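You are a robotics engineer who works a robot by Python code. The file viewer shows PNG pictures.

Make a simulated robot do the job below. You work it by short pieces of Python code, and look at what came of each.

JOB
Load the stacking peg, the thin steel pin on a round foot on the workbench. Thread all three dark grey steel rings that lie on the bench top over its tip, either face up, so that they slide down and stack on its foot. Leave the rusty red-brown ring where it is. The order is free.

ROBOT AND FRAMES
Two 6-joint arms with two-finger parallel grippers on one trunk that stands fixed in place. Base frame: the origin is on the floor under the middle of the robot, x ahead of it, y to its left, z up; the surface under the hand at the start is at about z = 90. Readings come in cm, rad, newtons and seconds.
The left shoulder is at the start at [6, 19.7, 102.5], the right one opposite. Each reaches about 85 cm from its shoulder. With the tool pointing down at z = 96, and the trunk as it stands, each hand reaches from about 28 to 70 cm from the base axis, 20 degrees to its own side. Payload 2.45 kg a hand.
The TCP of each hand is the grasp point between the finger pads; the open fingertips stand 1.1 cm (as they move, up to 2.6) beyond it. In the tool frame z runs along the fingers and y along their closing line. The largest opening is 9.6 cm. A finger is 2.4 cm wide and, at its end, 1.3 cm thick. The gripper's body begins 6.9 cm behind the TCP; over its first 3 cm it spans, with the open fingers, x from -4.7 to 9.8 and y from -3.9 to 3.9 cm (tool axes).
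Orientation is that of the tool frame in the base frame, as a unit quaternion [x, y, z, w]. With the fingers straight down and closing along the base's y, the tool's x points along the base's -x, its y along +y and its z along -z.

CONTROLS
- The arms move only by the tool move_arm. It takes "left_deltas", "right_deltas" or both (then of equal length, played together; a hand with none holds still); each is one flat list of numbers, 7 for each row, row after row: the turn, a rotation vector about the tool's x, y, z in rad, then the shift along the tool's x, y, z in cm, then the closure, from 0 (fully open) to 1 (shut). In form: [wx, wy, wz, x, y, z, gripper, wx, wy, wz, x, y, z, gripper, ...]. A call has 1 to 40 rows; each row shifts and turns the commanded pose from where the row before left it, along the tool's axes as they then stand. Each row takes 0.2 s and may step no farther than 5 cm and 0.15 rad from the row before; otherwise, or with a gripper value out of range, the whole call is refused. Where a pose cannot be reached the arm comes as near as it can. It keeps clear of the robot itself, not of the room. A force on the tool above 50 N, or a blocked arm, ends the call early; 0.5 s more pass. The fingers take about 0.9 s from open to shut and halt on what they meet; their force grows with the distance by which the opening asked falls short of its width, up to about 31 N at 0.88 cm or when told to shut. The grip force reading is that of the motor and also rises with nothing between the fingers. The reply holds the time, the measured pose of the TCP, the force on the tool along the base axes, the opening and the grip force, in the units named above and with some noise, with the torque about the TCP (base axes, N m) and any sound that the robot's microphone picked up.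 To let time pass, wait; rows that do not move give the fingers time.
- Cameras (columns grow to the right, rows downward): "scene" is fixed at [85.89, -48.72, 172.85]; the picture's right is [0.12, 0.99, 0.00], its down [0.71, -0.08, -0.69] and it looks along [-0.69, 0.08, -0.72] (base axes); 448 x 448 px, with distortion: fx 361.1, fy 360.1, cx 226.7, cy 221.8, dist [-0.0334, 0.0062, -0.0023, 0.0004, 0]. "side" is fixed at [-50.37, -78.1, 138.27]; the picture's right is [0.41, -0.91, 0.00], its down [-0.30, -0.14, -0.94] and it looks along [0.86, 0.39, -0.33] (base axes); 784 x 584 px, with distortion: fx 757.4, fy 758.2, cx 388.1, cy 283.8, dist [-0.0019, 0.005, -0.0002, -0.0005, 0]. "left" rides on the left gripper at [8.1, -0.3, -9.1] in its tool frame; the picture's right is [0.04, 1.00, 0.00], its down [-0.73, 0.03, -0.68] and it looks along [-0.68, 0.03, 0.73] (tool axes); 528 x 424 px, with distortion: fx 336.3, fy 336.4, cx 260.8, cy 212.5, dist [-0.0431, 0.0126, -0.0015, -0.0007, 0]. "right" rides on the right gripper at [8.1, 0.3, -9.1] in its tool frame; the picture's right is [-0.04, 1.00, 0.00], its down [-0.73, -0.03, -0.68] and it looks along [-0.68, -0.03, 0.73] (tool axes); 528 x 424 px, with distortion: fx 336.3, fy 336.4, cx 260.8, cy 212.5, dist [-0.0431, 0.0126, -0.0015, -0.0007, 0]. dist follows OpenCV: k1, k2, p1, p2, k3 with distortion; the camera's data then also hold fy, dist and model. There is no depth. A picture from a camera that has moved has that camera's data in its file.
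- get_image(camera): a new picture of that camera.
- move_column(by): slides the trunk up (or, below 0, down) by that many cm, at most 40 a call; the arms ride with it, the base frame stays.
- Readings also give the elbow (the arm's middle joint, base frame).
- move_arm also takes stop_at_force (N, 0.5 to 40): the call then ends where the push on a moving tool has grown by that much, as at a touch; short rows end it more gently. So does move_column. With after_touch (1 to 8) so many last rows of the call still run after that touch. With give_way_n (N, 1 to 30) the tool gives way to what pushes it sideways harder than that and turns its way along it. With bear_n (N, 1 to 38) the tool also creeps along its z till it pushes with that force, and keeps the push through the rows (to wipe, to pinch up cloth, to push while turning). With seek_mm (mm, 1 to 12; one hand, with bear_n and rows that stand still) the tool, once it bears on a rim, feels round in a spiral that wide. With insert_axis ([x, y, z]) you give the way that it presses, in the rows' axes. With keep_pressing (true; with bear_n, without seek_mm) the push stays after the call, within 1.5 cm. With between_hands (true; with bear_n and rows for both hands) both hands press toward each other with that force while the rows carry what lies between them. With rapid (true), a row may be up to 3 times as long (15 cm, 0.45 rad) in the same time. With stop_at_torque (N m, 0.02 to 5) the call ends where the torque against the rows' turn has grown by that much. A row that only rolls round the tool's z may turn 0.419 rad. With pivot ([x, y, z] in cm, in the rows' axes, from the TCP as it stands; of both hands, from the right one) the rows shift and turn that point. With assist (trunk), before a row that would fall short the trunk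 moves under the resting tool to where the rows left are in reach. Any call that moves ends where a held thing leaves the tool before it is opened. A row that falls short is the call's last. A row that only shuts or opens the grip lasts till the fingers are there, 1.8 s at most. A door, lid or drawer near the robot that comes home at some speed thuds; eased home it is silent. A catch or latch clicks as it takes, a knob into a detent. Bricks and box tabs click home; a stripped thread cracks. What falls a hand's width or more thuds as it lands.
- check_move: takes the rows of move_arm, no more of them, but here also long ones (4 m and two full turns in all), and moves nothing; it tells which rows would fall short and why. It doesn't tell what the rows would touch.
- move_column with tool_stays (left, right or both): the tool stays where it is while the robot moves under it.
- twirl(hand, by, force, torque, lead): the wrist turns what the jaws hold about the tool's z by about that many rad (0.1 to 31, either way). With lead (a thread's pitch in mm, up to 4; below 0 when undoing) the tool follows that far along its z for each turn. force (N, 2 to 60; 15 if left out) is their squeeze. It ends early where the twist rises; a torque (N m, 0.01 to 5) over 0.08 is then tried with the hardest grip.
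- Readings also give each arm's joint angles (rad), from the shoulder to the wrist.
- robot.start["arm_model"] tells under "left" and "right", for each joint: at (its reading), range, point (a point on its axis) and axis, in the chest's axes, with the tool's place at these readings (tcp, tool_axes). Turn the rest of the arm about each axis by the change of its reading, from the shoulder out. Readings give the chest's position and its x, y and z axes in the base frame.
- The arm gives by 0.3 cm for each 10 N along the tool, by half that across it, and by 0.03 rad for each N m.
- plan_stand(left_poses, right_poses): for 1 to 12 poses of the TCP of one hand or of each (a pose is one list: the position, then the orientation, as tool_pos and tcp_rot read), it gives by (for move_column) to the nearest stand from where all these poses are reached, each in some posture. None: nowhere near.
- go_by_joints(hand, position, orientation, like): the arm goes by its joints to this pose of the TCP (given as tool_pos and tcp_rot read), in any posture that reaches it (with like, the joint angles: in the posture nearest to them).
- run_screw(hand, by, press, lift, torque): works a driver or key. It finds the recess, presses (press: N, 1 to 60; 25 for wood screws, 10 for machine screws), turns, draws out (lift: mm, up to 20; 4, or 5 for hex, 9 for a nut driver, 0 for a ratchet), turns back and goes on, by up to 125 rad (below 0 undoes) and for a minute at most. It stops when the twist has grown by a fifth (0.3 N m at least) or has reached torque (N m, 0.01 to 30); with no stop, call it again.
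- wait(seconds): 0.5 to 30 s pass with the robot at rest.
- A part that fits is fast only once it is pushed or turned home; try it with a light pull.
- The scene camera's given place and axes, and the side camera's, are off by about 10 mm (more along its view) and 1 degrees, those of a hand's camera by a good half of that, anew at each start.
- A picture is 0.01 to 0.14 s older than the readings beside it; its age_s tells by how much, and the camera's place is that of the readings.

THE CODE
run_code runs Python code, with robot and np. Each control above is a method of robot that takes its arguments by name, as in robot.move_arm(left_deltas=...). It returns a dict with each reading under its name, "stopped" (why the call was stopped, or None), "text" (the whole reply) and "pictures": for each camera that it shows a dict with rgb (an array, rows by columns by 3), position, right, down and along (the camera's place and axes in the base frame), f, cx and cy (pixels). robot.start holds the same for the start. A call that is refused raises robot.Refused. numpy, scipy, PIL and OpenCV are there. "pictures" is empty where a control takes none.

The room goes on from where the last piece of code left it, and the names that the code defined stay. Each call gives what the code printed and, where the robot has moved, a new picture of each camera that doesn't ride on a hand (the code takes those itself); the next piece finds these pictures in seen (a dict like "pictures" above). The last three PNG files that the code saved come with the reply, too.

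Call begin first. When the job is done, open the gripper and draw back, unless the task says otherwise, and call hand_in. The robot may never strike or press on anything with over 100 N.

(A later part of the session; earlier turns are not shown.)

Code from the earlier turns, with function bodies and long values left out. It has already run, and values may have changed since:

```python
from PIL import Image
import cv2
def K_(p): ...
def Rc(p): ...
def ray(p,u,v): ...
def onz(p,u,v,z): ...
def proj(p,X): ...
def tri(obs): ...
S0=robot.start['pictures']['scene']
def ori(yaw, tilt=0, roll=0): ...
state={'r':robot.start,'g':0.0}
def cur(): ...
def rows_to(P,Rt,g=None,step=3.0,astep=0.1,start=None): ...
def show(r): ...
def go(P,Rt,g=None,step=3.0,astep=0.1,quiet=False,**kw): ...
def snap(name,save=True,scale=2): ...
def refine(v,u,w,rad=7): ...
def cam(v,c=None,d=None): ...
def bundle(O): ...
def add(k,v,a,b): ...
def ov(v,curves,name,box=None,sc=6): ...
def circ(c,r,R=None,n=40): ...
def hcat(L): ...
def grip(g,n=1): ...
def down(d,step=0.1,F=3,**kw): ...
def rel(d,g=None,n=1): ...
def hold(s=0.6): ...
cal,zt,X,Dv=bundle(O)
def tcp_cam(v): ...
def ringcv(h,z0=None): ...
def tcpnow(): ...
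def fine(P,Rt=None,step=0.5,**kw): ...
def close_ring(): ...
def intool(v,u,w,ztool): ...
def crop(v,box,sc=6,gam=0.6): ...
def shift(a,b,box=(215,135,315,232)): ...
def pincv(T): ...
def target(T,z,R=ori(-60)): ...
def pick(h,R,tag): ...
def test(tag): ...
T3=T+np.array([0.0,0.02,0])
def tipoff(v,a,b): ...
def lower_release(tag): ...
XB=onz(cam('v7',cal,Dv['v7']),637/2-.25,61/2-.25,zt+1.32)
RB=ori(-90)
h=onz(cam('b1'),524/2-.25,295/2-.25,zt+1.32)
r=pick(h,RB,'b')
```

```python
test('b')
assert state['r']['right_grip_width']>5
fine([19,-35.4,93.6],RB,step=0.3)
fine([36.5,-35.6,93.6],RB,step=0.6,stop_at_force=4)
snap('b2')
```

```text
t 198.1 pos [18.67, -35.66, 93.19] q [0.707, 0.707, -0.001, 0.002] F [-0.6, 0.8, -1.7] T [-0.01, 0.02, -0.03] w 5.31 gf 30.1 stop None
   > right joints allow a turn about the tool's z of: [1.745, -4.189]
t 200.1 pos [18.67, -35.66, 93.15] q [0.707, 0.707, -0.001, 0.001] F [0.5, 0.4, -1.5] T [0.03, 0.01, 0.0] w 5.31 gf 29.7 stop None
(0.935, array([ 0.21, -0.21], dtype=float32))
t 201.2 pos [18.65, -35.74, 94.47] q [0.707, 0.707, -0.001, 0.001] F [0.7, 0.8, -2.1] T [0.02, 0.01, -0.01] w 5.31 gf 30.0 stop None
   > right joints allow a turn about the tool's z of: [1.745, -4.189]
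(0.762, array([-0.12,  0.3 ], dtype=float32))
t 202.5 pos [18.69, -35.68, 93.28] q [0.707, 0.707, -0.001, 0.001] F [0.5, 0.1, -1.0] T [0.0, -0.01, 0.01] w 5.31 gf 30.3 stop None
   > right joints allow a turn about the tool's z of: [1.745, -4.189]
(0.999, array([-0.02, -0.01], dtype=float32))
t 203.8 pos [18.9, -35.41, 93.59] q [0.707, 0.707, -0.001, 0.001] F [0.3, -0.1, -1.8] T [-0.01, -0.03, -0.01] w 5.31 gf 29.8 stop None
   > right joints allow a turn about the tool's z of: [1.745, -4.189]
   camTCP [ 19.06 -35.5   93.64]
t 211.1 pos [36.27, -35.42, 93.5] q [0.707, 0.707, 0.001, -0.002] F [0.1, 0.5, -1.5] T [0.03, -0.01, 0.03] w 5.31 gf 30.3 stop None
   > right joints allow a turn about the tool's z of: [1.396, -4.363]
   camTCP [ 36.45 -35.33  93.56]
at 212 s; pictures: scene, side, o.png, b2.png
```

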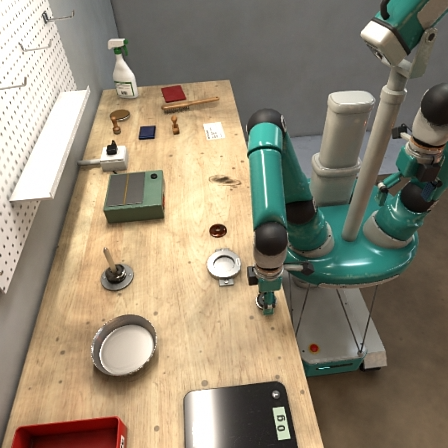

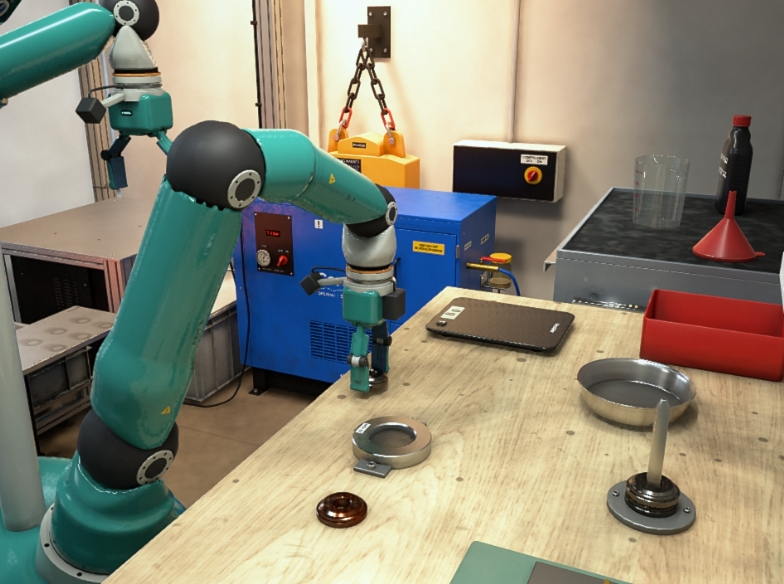

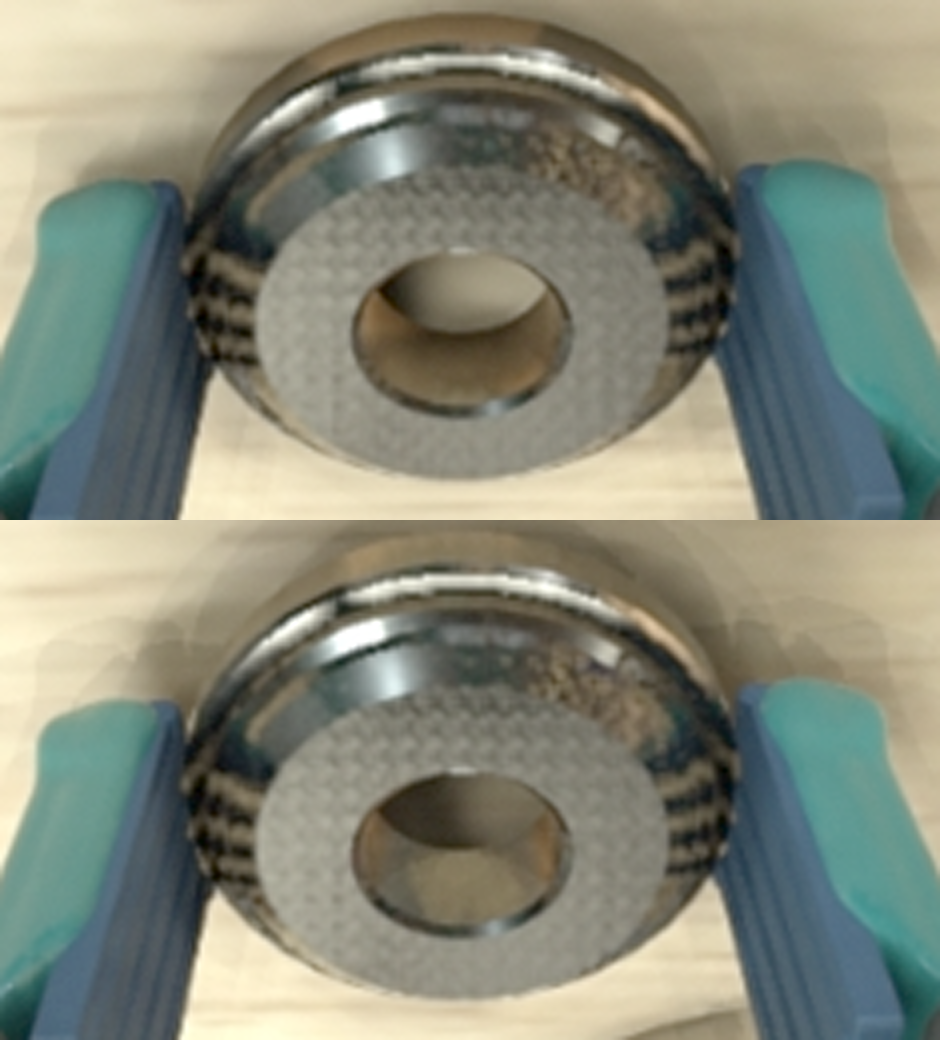

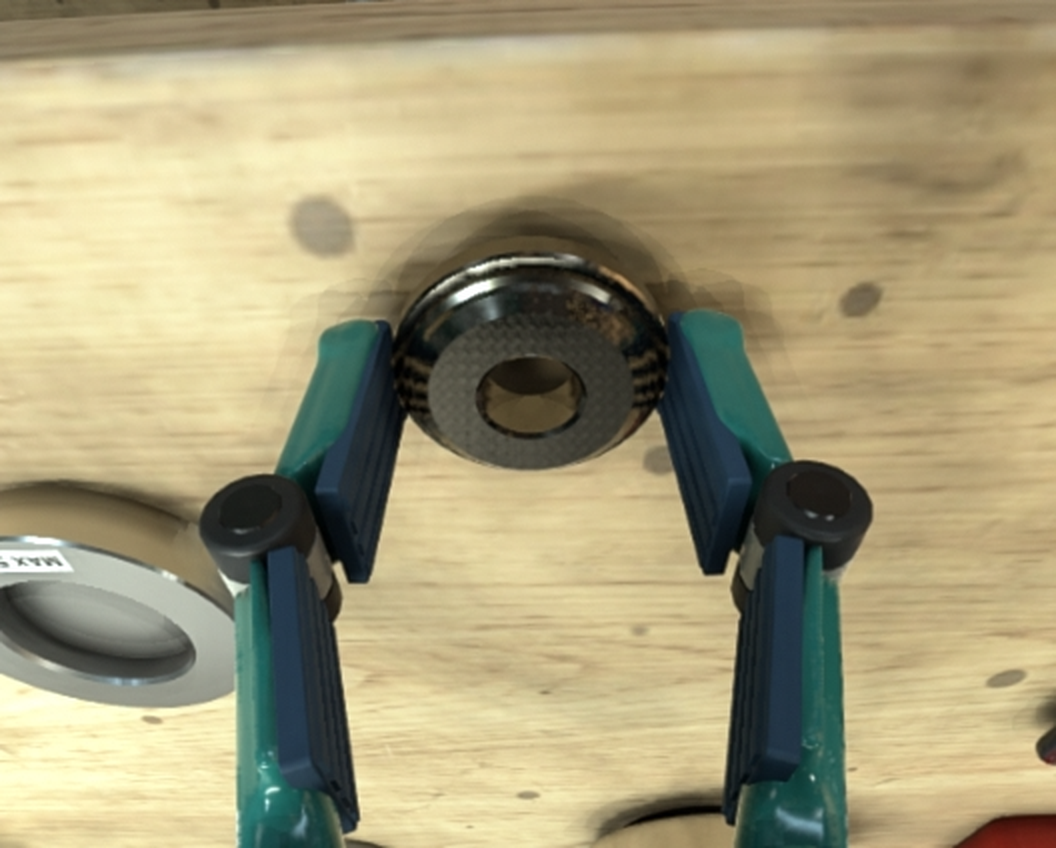

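```python
fine([36.5,-52,93.6],ori(-70),step=0.6,stop_at_force=4)
fine([33,-56,93.5],ori(-60),step=0.5,stop_at_force=4)
down(1.5,0.08,2.5)
hold()
rows=[]
for g in (0.48,0.42,0.36,0.3,0.25,0.25): rows+=[0,0,0,0,0,0,g]
state['g']=0.25; r=robot.move_arm(right_deltas=rows); state['r']=r; show(r)
rel([0,0,4],n=4)
r=robot.move_column(by=16,tool_stays='right'); state['r']=r; show(r); print(r['chest position'])
hold(1.0)
snap('b3')
```

```text
t 218.8 pos [36.53, -52.03, 93.52] q [0.573, 0.82, 0.0, 0.0] F [-0.2, 0.2, -1.0] T [-0.01, 0.01, 0.03] w 5.31 gf 30.4 stop None
   > right joints allow a turn about the tool's z of: [2.269, -3.665]
   camTCP [ 36.55 -52.16  93.49]
t 221.4 pos [32.97, -55.91, 93.53] q [0.5, 0.866, -0.003, 0.0] F [-0.4, 0.0, -1.5] T [0.02, 0.0, 0.01] w 5.31 gf 30.2 stop None
   > right joints allow a turn about the tool's z of: [2.618, -3.316]
   camTCP [ 32.85 -55.9   93.46]
t 225.2 pos [33.0, -55.91, 92.46] q [0.502, 0.865, -0.003, 0.0] F [-0.7, 0.7, -1.0] T [0.07, -0.01, 0.01] w 5.31 gf 29.9 stop stopped in row 16 (right hand): the force on the tool changed by as much as was asked; the commanded pose now lies on the row's line, as far along as the tool got
   > right joints allow a turn about the tool's z of: [2.618, -3.316]
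   > stopped in row 16 (right hand): the force on the tool changed by as much as was asked; the commanded pose now lies on the row's line, as far along as the tool got
t 225.8 pos [33.0, -55.91, 92.46] q [0.502, 0.865, -0.003, 0.0] F [-0.5, -1.2, -0.9] T [0.01, -0.01, 0.0] w 5.31 gf 29.8 stop None
t 227.5 pos [32.83, -56.01, 92.36] q [0.502, 0.865, -0.003, 0.0] F [-1.4, -0.8, 0.3] T [-0.02, -0.01, -0.04] w 7.25 gf 0.0 stop None
   > right joints allow a turn about the tool's z of: [2.618, -3.316]
t 228.8 pos [32.91, -55.86, 96.53] q [0.502, 0.865, -0.002, 0.0] F [0.2, -0.4, 0.4] T [0.0, -0.02, -0.02] w 7.25 gf 0.0 stop None
   > right joints allow a turn about the tool's z of: [2.618, -3.316]
t 231.8 pos [32.86, -55.97, 96.3] q [0.502, 0.865, -0.003, -0.001] F [-0.2, 0.0, -0.6] T [0.0, 0.01, 0.02] w 7.25 gf 0.0 stop None
[0.09, 0.06, 110.18]
t 232.8 pos [32.78, -55.96, 96.47] q [0.502, 0.865, -0.003, 0.0] F [1.5, -0.2, -0.2] T [0.03, 0.01, 0.04] w 7.25 gf 0.0 stop None
at 233 s; pictures: scene, side, b3.png
```

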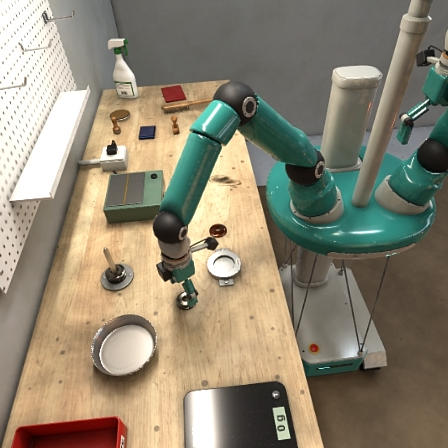

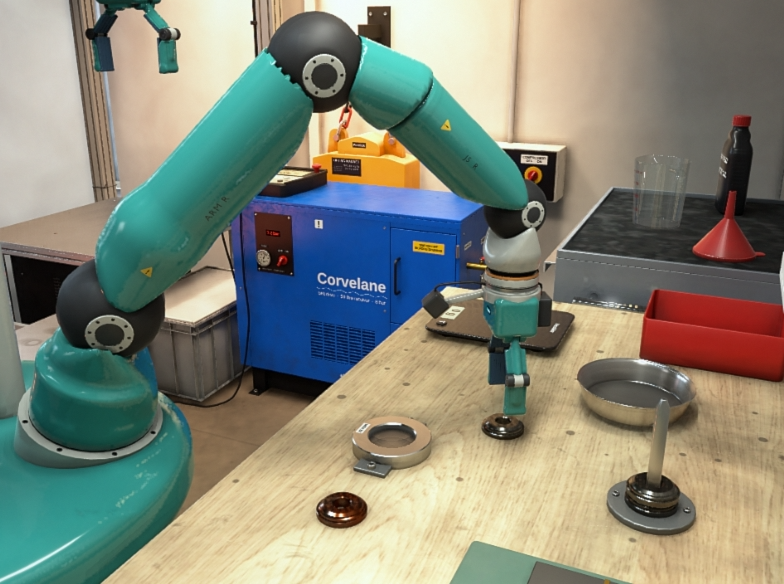

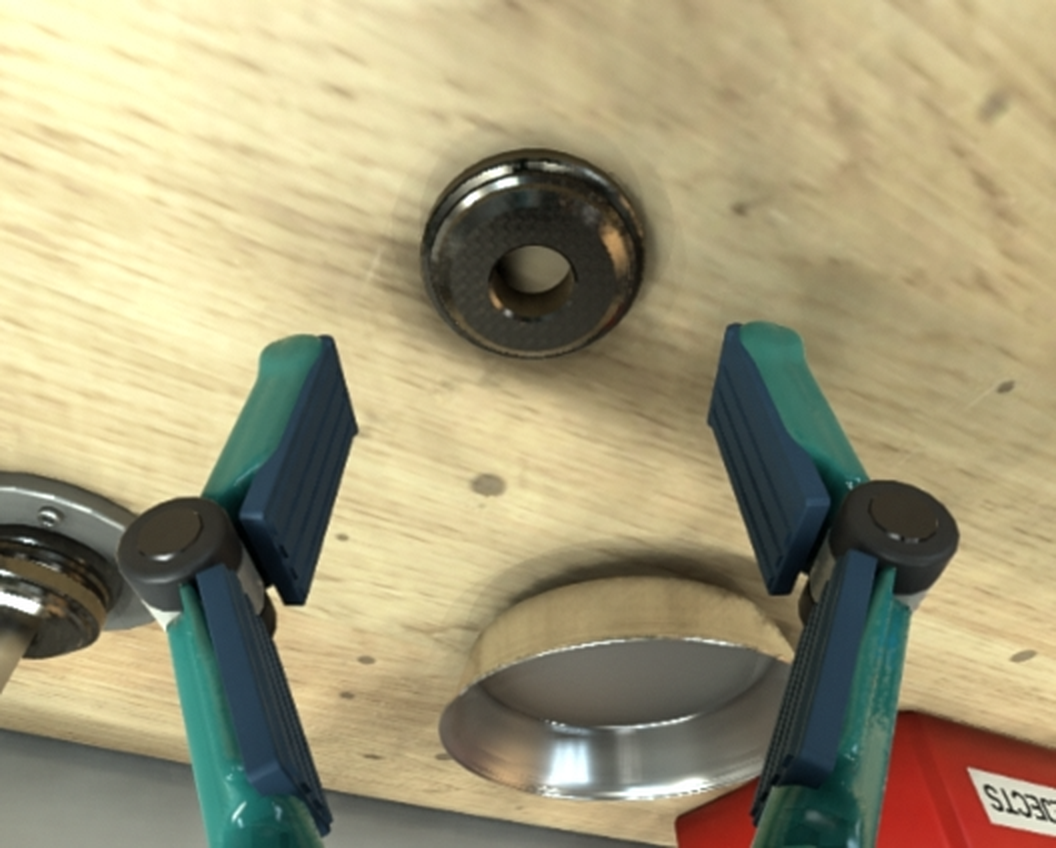

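```python
h=onz(cam('b3'),533/2-.25,282/2-.25,zt+1.32); print(h)
r=pick(h,ori(-60),'d')
test('d')
```

```text
[ 32.85233066 -55.6724776   91.61933542]
t 235.2 pos [32.75, -55.69, 93.15] q [0.499, 0.867, 0.0, -0.002] F [-0.9, -0.8, 0.2] T [0.04, -0.02, 0.01] w 7.25 gf 0.1 stop None
   > right joints allow a turn about the tool's z of: [2.618, -3.316]
   camTCP [ 32.91 -55.51  93.24]
t 237.3 pos [32.63, -55.82, 92.05] q [0.499, 0.867, 0.0, -0.002] F [0.4, 1.1, -0.5] T [0.02, -0.02, 0.01] w 7.25 gf 0.0 stop None
   > right joints allow a turn about the tool's z of: [2.618, -3.316]
   camTCP [ 32.74 -55.82  91.99]
t 239.7 pos [32.81, -55.89, 92.4] q [0.498, 0.867, -0.001, 0.001] F [-0.9, 0.1, 8.5] T [0.1, 0.02, 0.04] w 5.29 gf 30.3 stop None
   > right joints allow a turn about the tool's z of: [2.618, -3.316]
t 240.5 pos [32.81, -55.89, 92.4] q [0.498, 0.867, -0.001, 0.001] F [-1.8, 0.8, 8.0] T [0.1, 0.02, 0.01] w 5.29 gf 29.9 stop None
t 242.5 pos [32.73, -55.82, 93.0] q [0.498, 0.867, -0.001, 0.0] F [-0.1, -0.1, -1.9] T [-0.01, 0.03, -0.03] w 5.29 gf 30.0 stop None
   > right joints allow a turn about the tool's z of: [2.618, -3.316]
t 244.5 pos [32.72, -55.82, 93.0] q [0.498, 0.867, -0.001, 0.0] F [0.3, 0.3, -2.2] T [-0.01, 0.01, -0.02] w 5.29 gf 30.3 stop None
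(0.902, array([ 0.12, -0.17], dtype=float32))
t 245.6 pos [32.72, -55.68, 94.28] q [0.498, 0.867, -0.001, 0.001] F [0.0, 0.6, -1.4] T [-0.01, 0.02, 0.0] w 5.29 gf 30.1 stop None
   > right joints allow a turn about the tool's z of: [2.618, -3.316]
(0.956, array([ 0.05, -0.13], dtype=float32))
t 246.7 pos [32.82, -55.76, 93.03] q [0.498, 0.867, -0.001, 0.0] F [0.1, -0.6, -2.3] T [0.0, -0.01, 0.02] w 5.29 gf 30.3 stop None
   > right joints allow a turn about the tool's z of: [2.618, -3.316]
(0.999, array([-0.03,  0.02], dtype=float32))
at 247 s; pictures: scene, side, o.png
```

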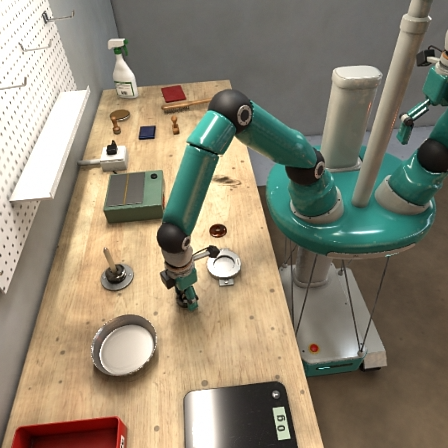

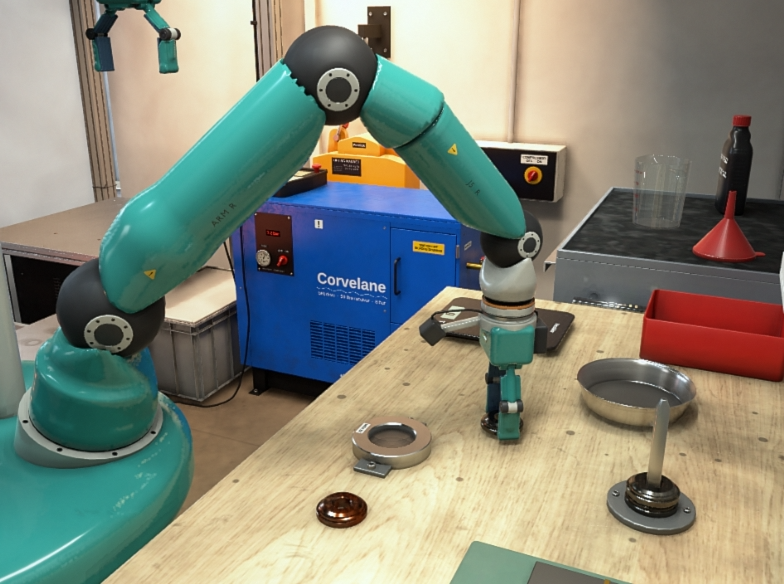

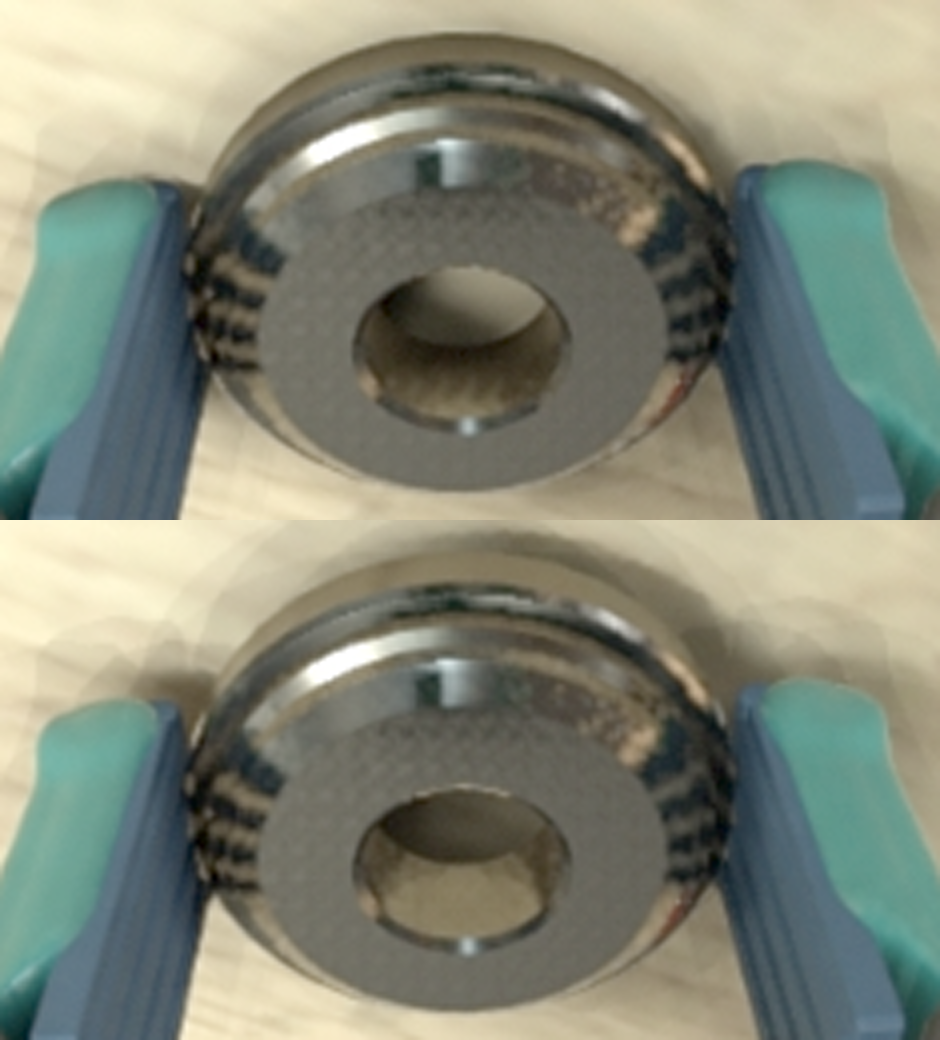

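```python
hT=intool('dg',150+463/4-.4,115+350/4-.4,0.76); print(hT)
fine([24,-64.5,94.5],ori(-60),step=0.6)
fine([24,-64.5,106.5],ori(-60),step=0.6)
fine(target(T3,106.4),ori(-60),step=0.6)
snap('p10'); print(tcp_cam('p10')[0],target(T3,106.4))
ov('p10',pincv(T3),'o.png',box=(170,0,350,250),sc=4);
```

```text
[0.05999054 0.02868072 0.76      ]
t 251.9 pos [24.0, -64.61, 94.48] q [0.498, 0.867, -0.001, 0.0] F [-0.5, -0.1, -0.6] T [0.0, -0.01, 0.0] w 5.29 gf 30.1 stop None
   > right joints allow a turn about the tool's z of: [2.967, -2.967]
   camTCP [ 23.96 -64.58  94.54]
t 256.4 pos [23.99, -64.78, 106.5] q [0.502, 0.865, 0.0, 0.0] F [0.0, -0.3, -1.5] T [0.03, 0.04, 0.02] w 5.29 gf 30.4 stop None
   > right joints allow a turn about the tool's z of: [2.967, -2.967]
   camTCP [ 24.   -64.76 106.59]
t 260.3 pos [22.87, -74.79, 106.28] q [0.502, 0.865, 0.0, 0.0] F [-0.2, -1.1, -2.0] T [0.02, -0.01, 0.01] w 5.29 gf 30.3 stop None
   > right joints allow a turn about the tool's z of: [3.142, -2.793]
   camTCP [ 23.14 -74.73 106.36]
[ 23.1412391  -74.74039063 106.35681925] [np.float64(23.028123119893827), np.float64(-74.76425664808532), 106.4]
at 261 s; pictures: scene, side, p10.png, o.png
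```

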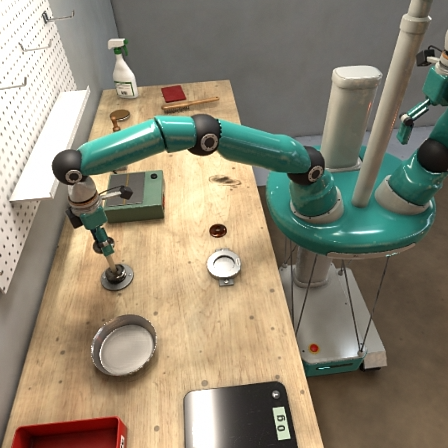

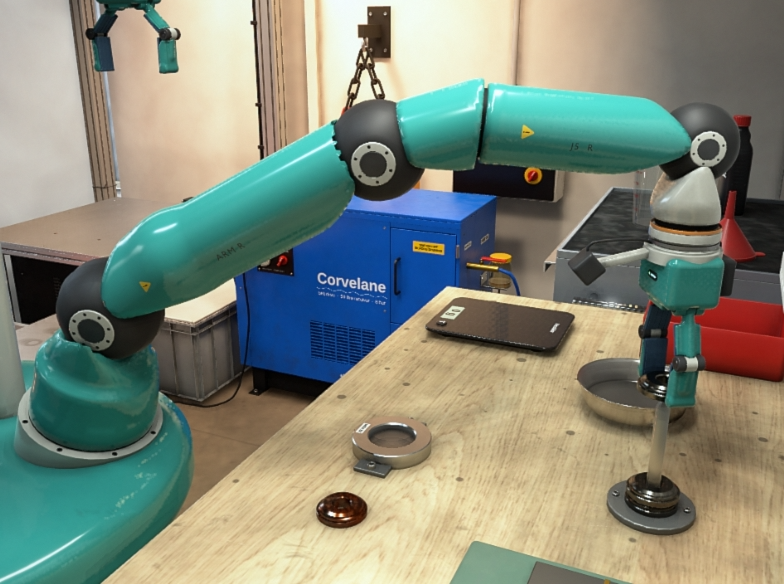

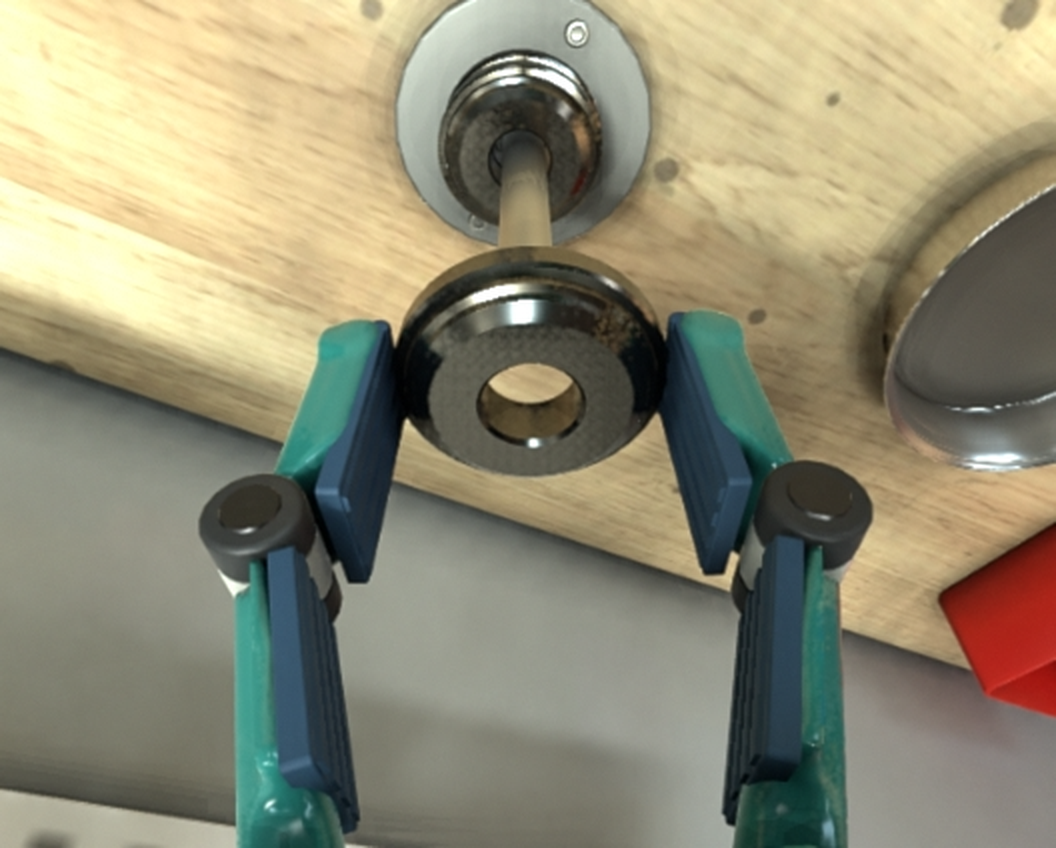

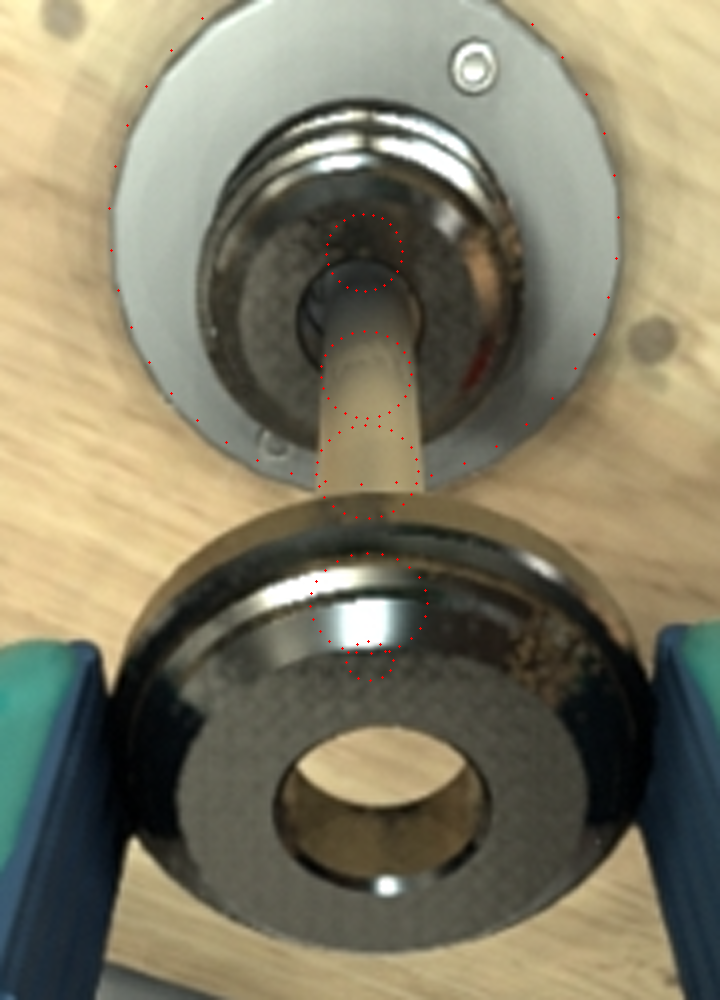

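```python
rel([-0.08,-0.04,-0.4],n=2)
down(1.44,0.12,3)
snap('p11',False); print(tcp_cam('p11')[0])
Image.fromarray(hcat([crop(v,(190,100,340,250),4,0.8) for v in('p3','p11')])).save('o.png')
```

```text
t 261.4 pos [23.0, -74.79, 105.93] q [0.502, 0.865, 0.0, 0.0] F [-0.7, 0.2, -2.0] T [0.01, -0.01, -0.02] w 5.29 gf 30.4 stop None
   > right joints allow a turn about the tool's z of: [3.142, -2.793]
t 264.2 pos [23.1, -74.79, 104.47] q [0.502, 0.865, 0.001, -0.001] F [0.0, -0.3, -1.5] T [-0.02, 0.01, -0.03] w 5.29 gf 30.5 stop None
   > right joints allow a turn about the tool's z of: [3.142, -2.793]
[ 23.08561722 -74.71403593 104.47568718]
at 265 s; pictures: scene, side, o.png
```

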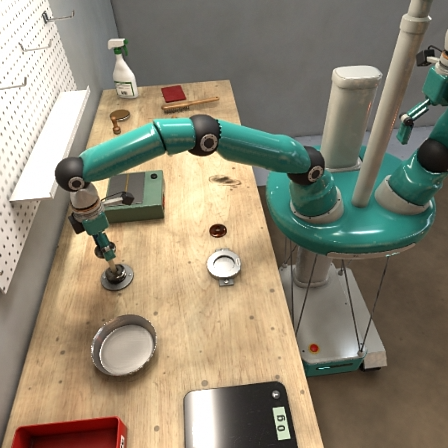

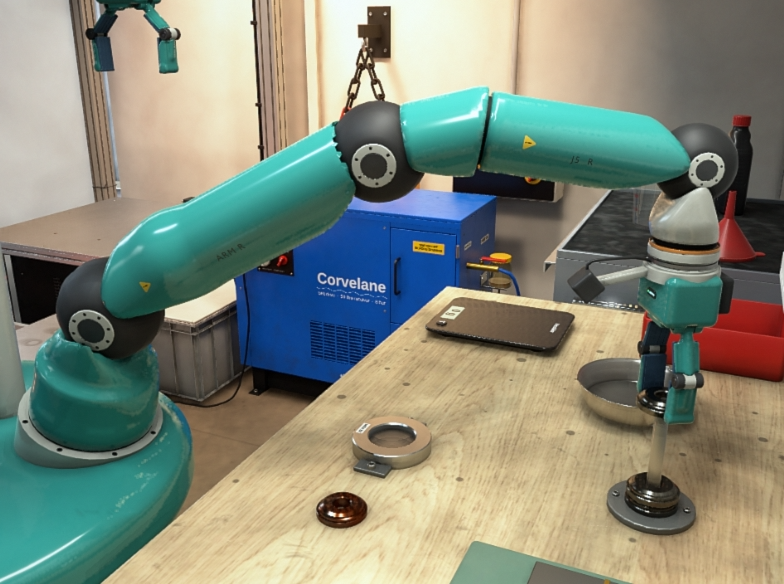

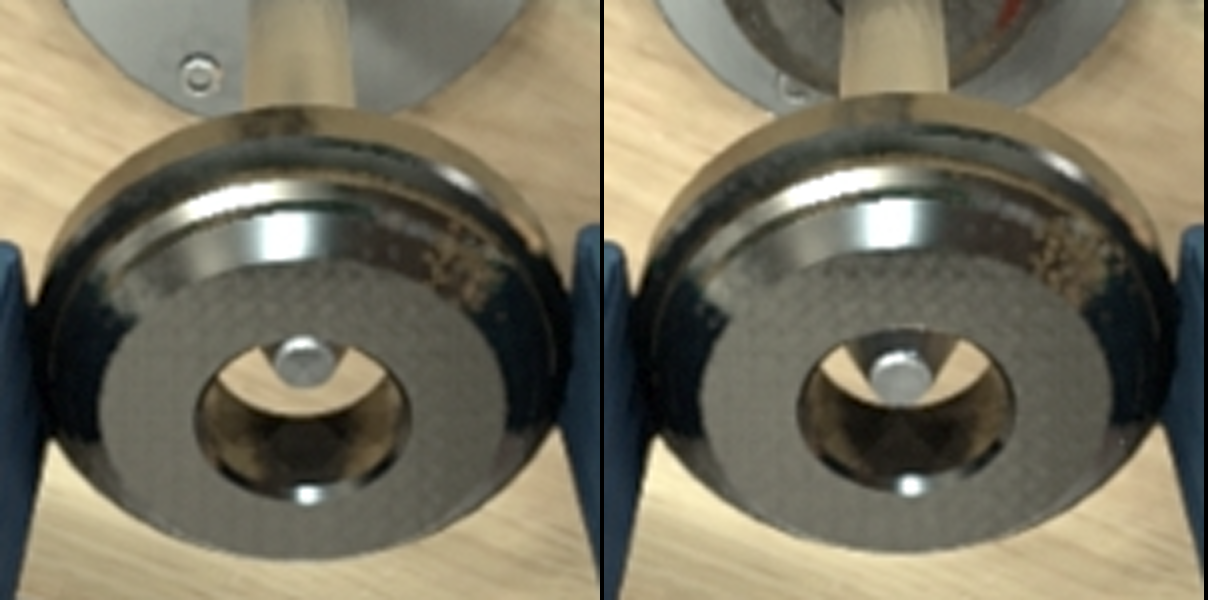

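```python
print(tipoff('p11',190+(900-604)/4-.4,100+377/4-.4))
rel([-0.04,-0.02,-0.2])
down(1.8,0.12,3)
down(2.7,0.15,3.5)
z=tcpnow()[0][2]; print(tcpnow()[0])
if state['r']['stopped'] is None: down(z-97.3,0.15,3.5)
snap('p12'); print(tcp_cam('p12')[0])
```

```text
[-0.   -0.06]
t 265.1 pos [22.98, -74.82, 104.27] q [0.502, 0.865, 0.0, 0.0] F [-0.2, 0.3, -2.0] T [-0.01, -0.01, 0.0] w 5.29 gf 29.8 stop None
   > right joints allow a turn about the tool's z of: [3.142, -2.793]
t 268.5 pos [23.02, -74.7, 102.41] q [0.502, 0.865, 0.0, 0.0] F [0.0, -0.2, -1.8] T [0.03, -0.03, 0.03] w 5.29 gf 30.6 stop None
   > right joints allow a turn about the tool's z of: [3.142, -2.793]
t 272.5 pos [23.12, -74.85, 99.98] q [0.502, 0.865, 0.0, 0.0] F [-0.3, 0.3, -2.7] T [-0.02, 0.03, -0.01] w 5.29 gf 30.0 stop None
   > right joints allow a turn about the tool's z of: [3.142, -2.793]
[ 23.01882624 -74.69684604  99.8450664 ]
t 276.2 pos [22.9, -74.77, 97.27] q [0.502, 0.865, 0.0, 0.0] F [-0.1, 0.5, -1.7] T [-0.04, 0.01, 0.03] w 5.29 gf 30.4 stop None
   > right joints allow a turn about the tool's z of: [3.142, -2.793]
[ 23.01011366 -74.80390721  97.29534308]
at 277 s; pictures: scene, side, p12.png
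```

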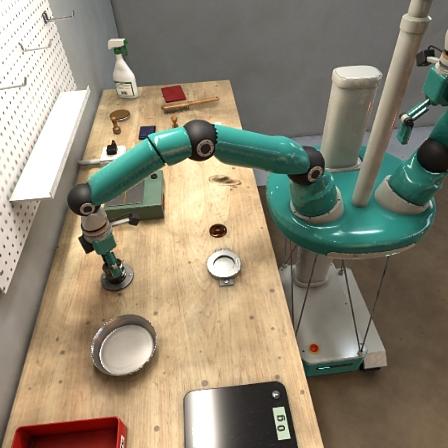

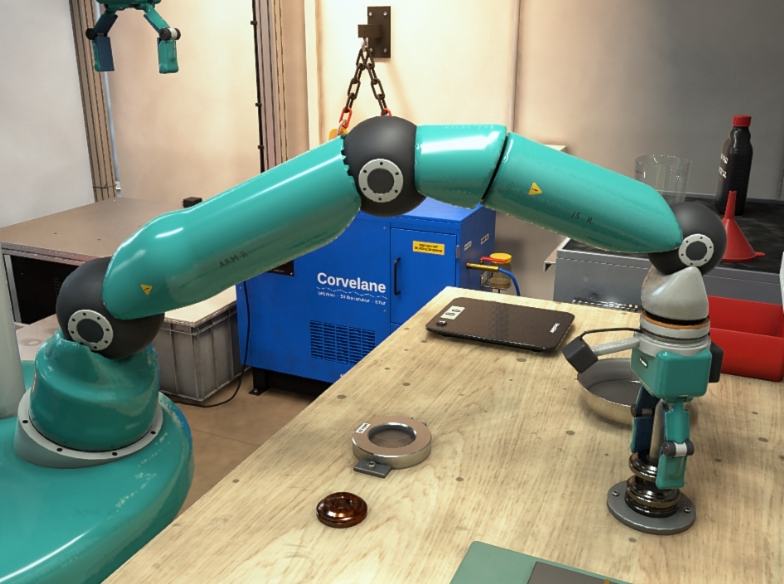

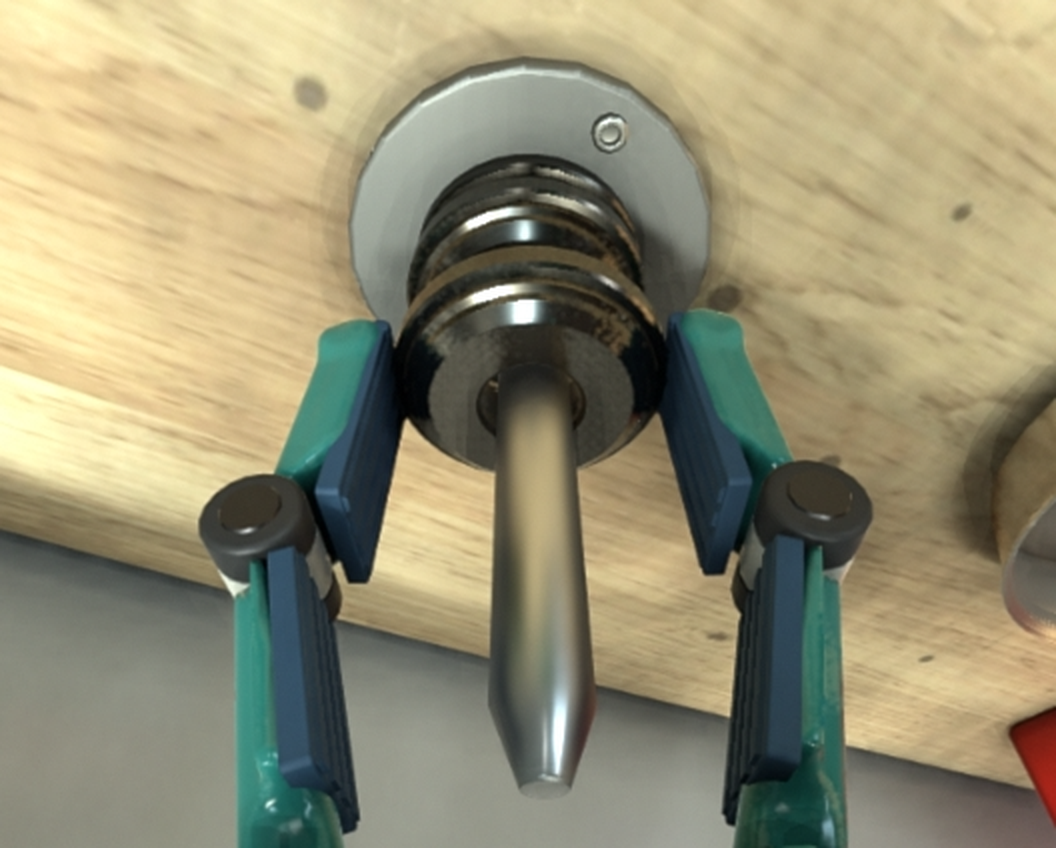

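```python
rows=[]
for g in (0.48,0.42,0.36,0.3,0.25,0.25): rows+=[0,0,0,0,0,0,g]
state['g']=0.25; r=robot.move_arm(right_deltas=rows); state['r']=r; show(r)
hold(1.0)
rel([0,0,8.7],n=6)
go([20,-62,107],ori(-60),step=2)
go([20,-57,100],ori(-78,-25),g=0.0,step=2)
snap('f1')
go([33,-45,118],ori(-50),step=2.5)
hold(2)
a=robot.get_image(camera='side')['pictures']['side']['rgb']
Image.fromarray(cv2.resize(a[385:545,590:720],None,fx=6,fy=6,interpolation=cv2.INTER_CUBIC)).save('o.png')
s=robot.get_image(camera='scene')['pictures']['scene']['rgb']
Image.fromarray(hcat([cv2.resize(i[:,:310],None,fx=2,fy=2,interpolation=cv2.INTER_CUBIC) for i in (S0['rgb'],s)])).save('o2.png')
```

```text
t 278.2 pos [22.96, -74.72, 97.29] q [0.502, 0.865, 0.0, -0.001] F [-1.0, 0.2, -1.1] T [0.01, 0.0, -0.02] w 7.16 gf 0.0 stop None
   > right joints allow a turn about the tool's z of: [3.142, -2.793]
t 279.2 pos [22.96, -74.71, 97.29] q [0.502, 0.865, 0.0, -0.001] F [-1.0, 0.3, 0.2] T [0.0, 0.0, -0.03] w 7.16 gf 0.0 stop None
t 280.8 pos [22.9, -74.71, 106.12] q [0.502, 0.865, -0.001, 0.0] F [-0.6, -0.3, 0.1] T [0.02, 0.01, -0.01] w 7.16 gf 0.1 stop None
   > right joints allow a turn about the tool's z of: [3.142, -2.793]
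t 282.6 pos [19.96, -62.05, 106.88] q [0.498, 0.867, 0.002, -0.001] F [-0.5, 0.3, 0.1] T [0.02, -0.01, 0.0] w 7.16 gf 0.1 stop None
   > right joints allow a turn about the tool's z of: [2.967, -2.793]
t 284.4 pos [20.02, -56.93, 100.25] q [0.615, 0.758, -0.137, 0.166] F [-0.2, 0.1, -0.2] T [-0.01, 0.0, 0.0] w 9.57 gf 0.0 stop None
   > right joints allow a turn about the tool's z of: [1.92, -4.189]
t 287.7 pos [33.0, -44.89, 117.72] q [0.421, 0.907, 0.001, 0.002] F [-0.3, 0.0, 0.2] T [0.0, 0.01, 0.0] w 9.57 gf 0.1 stop None
   > right joints allow a turn about the tool's z of: [2.443, -3.316]
t 289.7 pos [33.02, -44.9, 117.7] q [0.421, 0.907, 0.001, 0.003] F [-0.7, -0.6, 0.8] T [0.0, 0.0, -0.01] w 9.57 gf 0.1 stop None
at 290 s; pictures: scene, side, f1.png, o.png, o2.png
```

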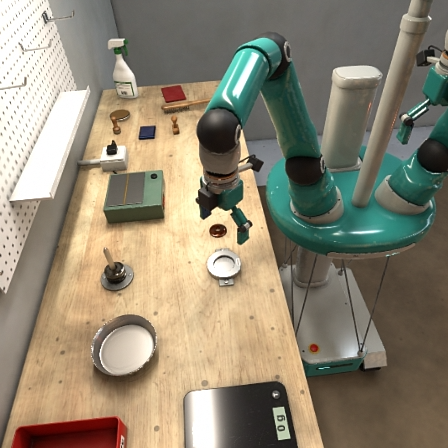

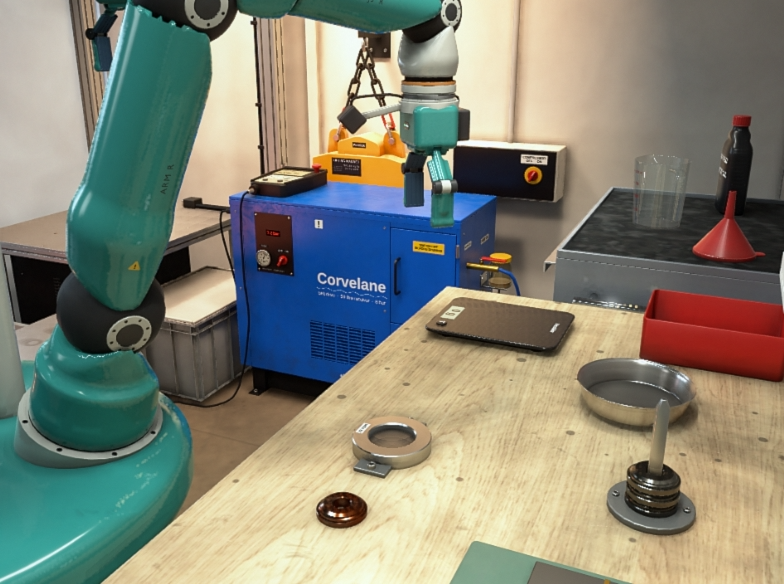

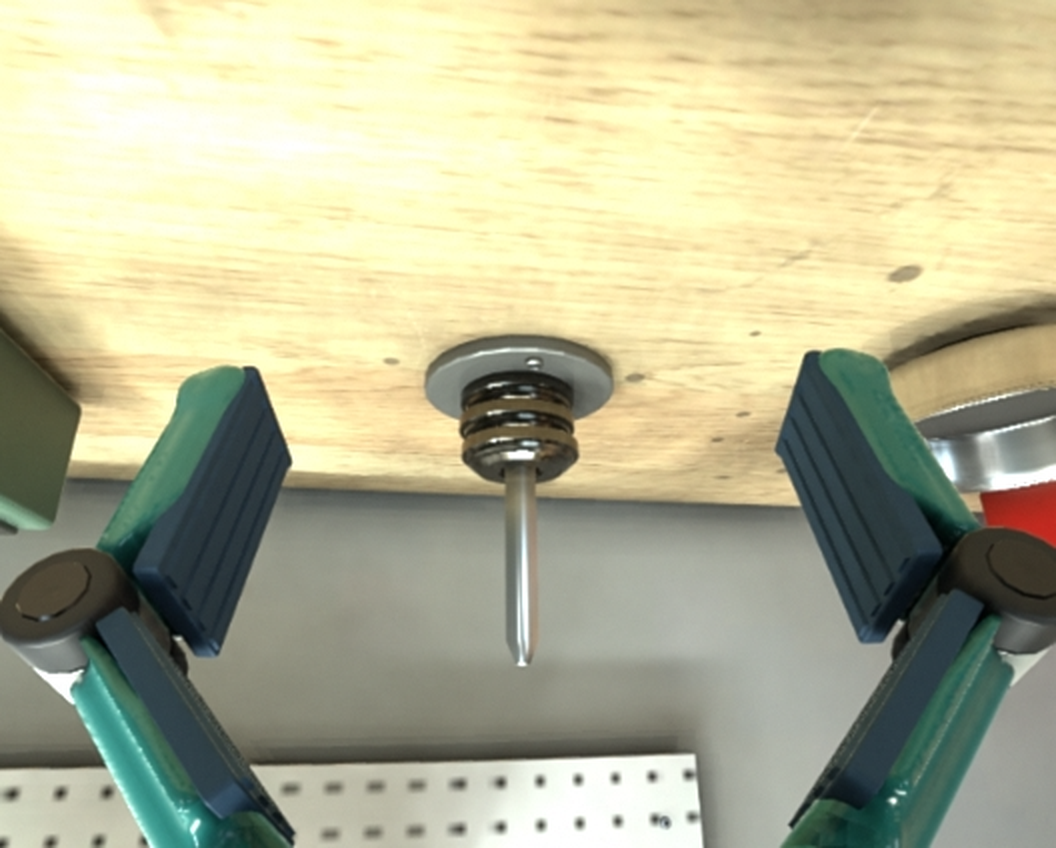

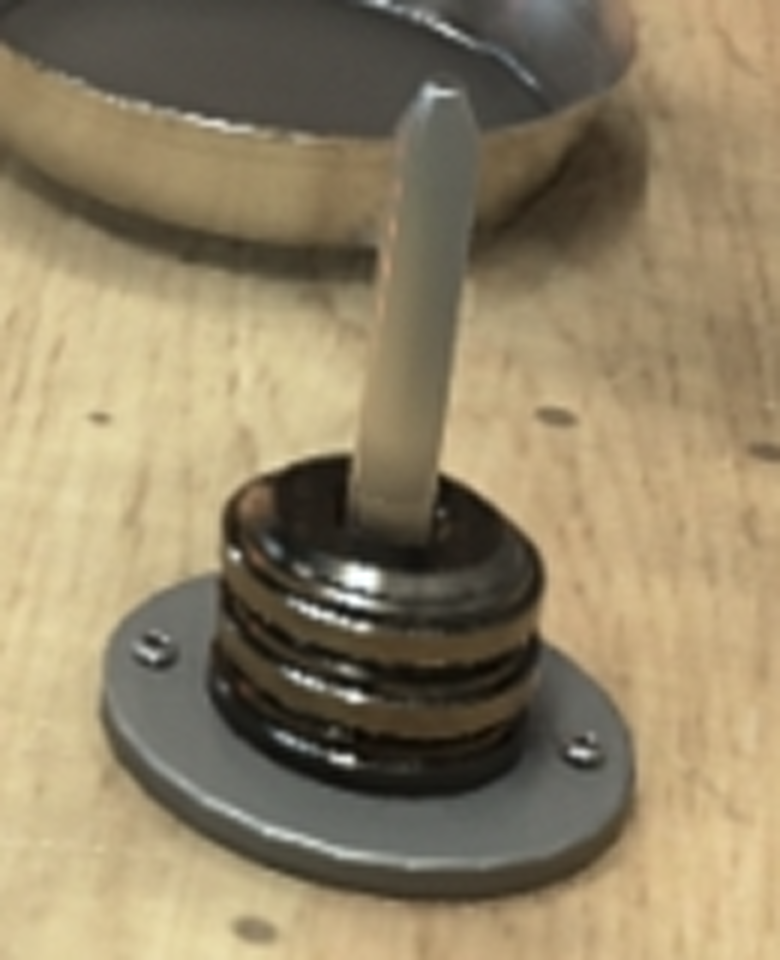

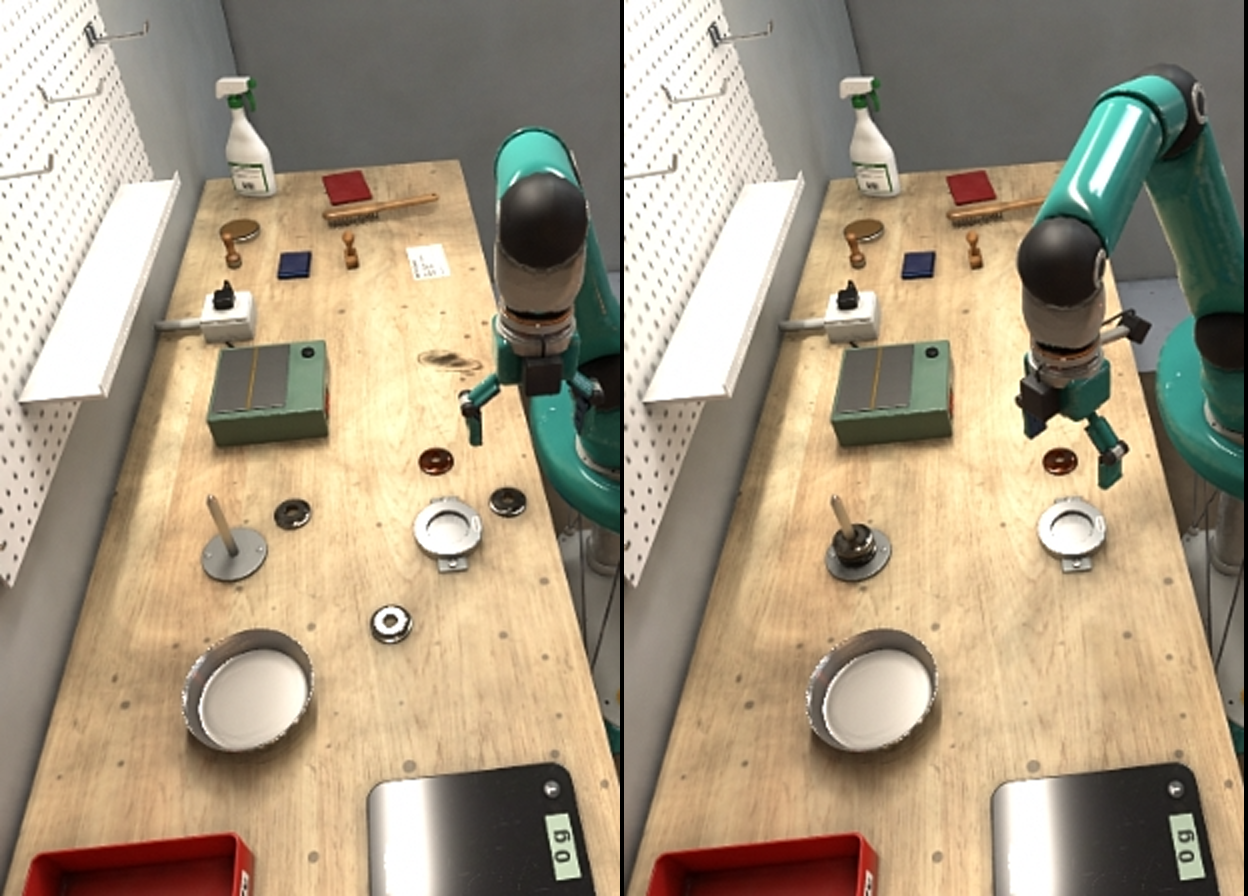

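Request:
hand_in()

```text
Handed in.
```

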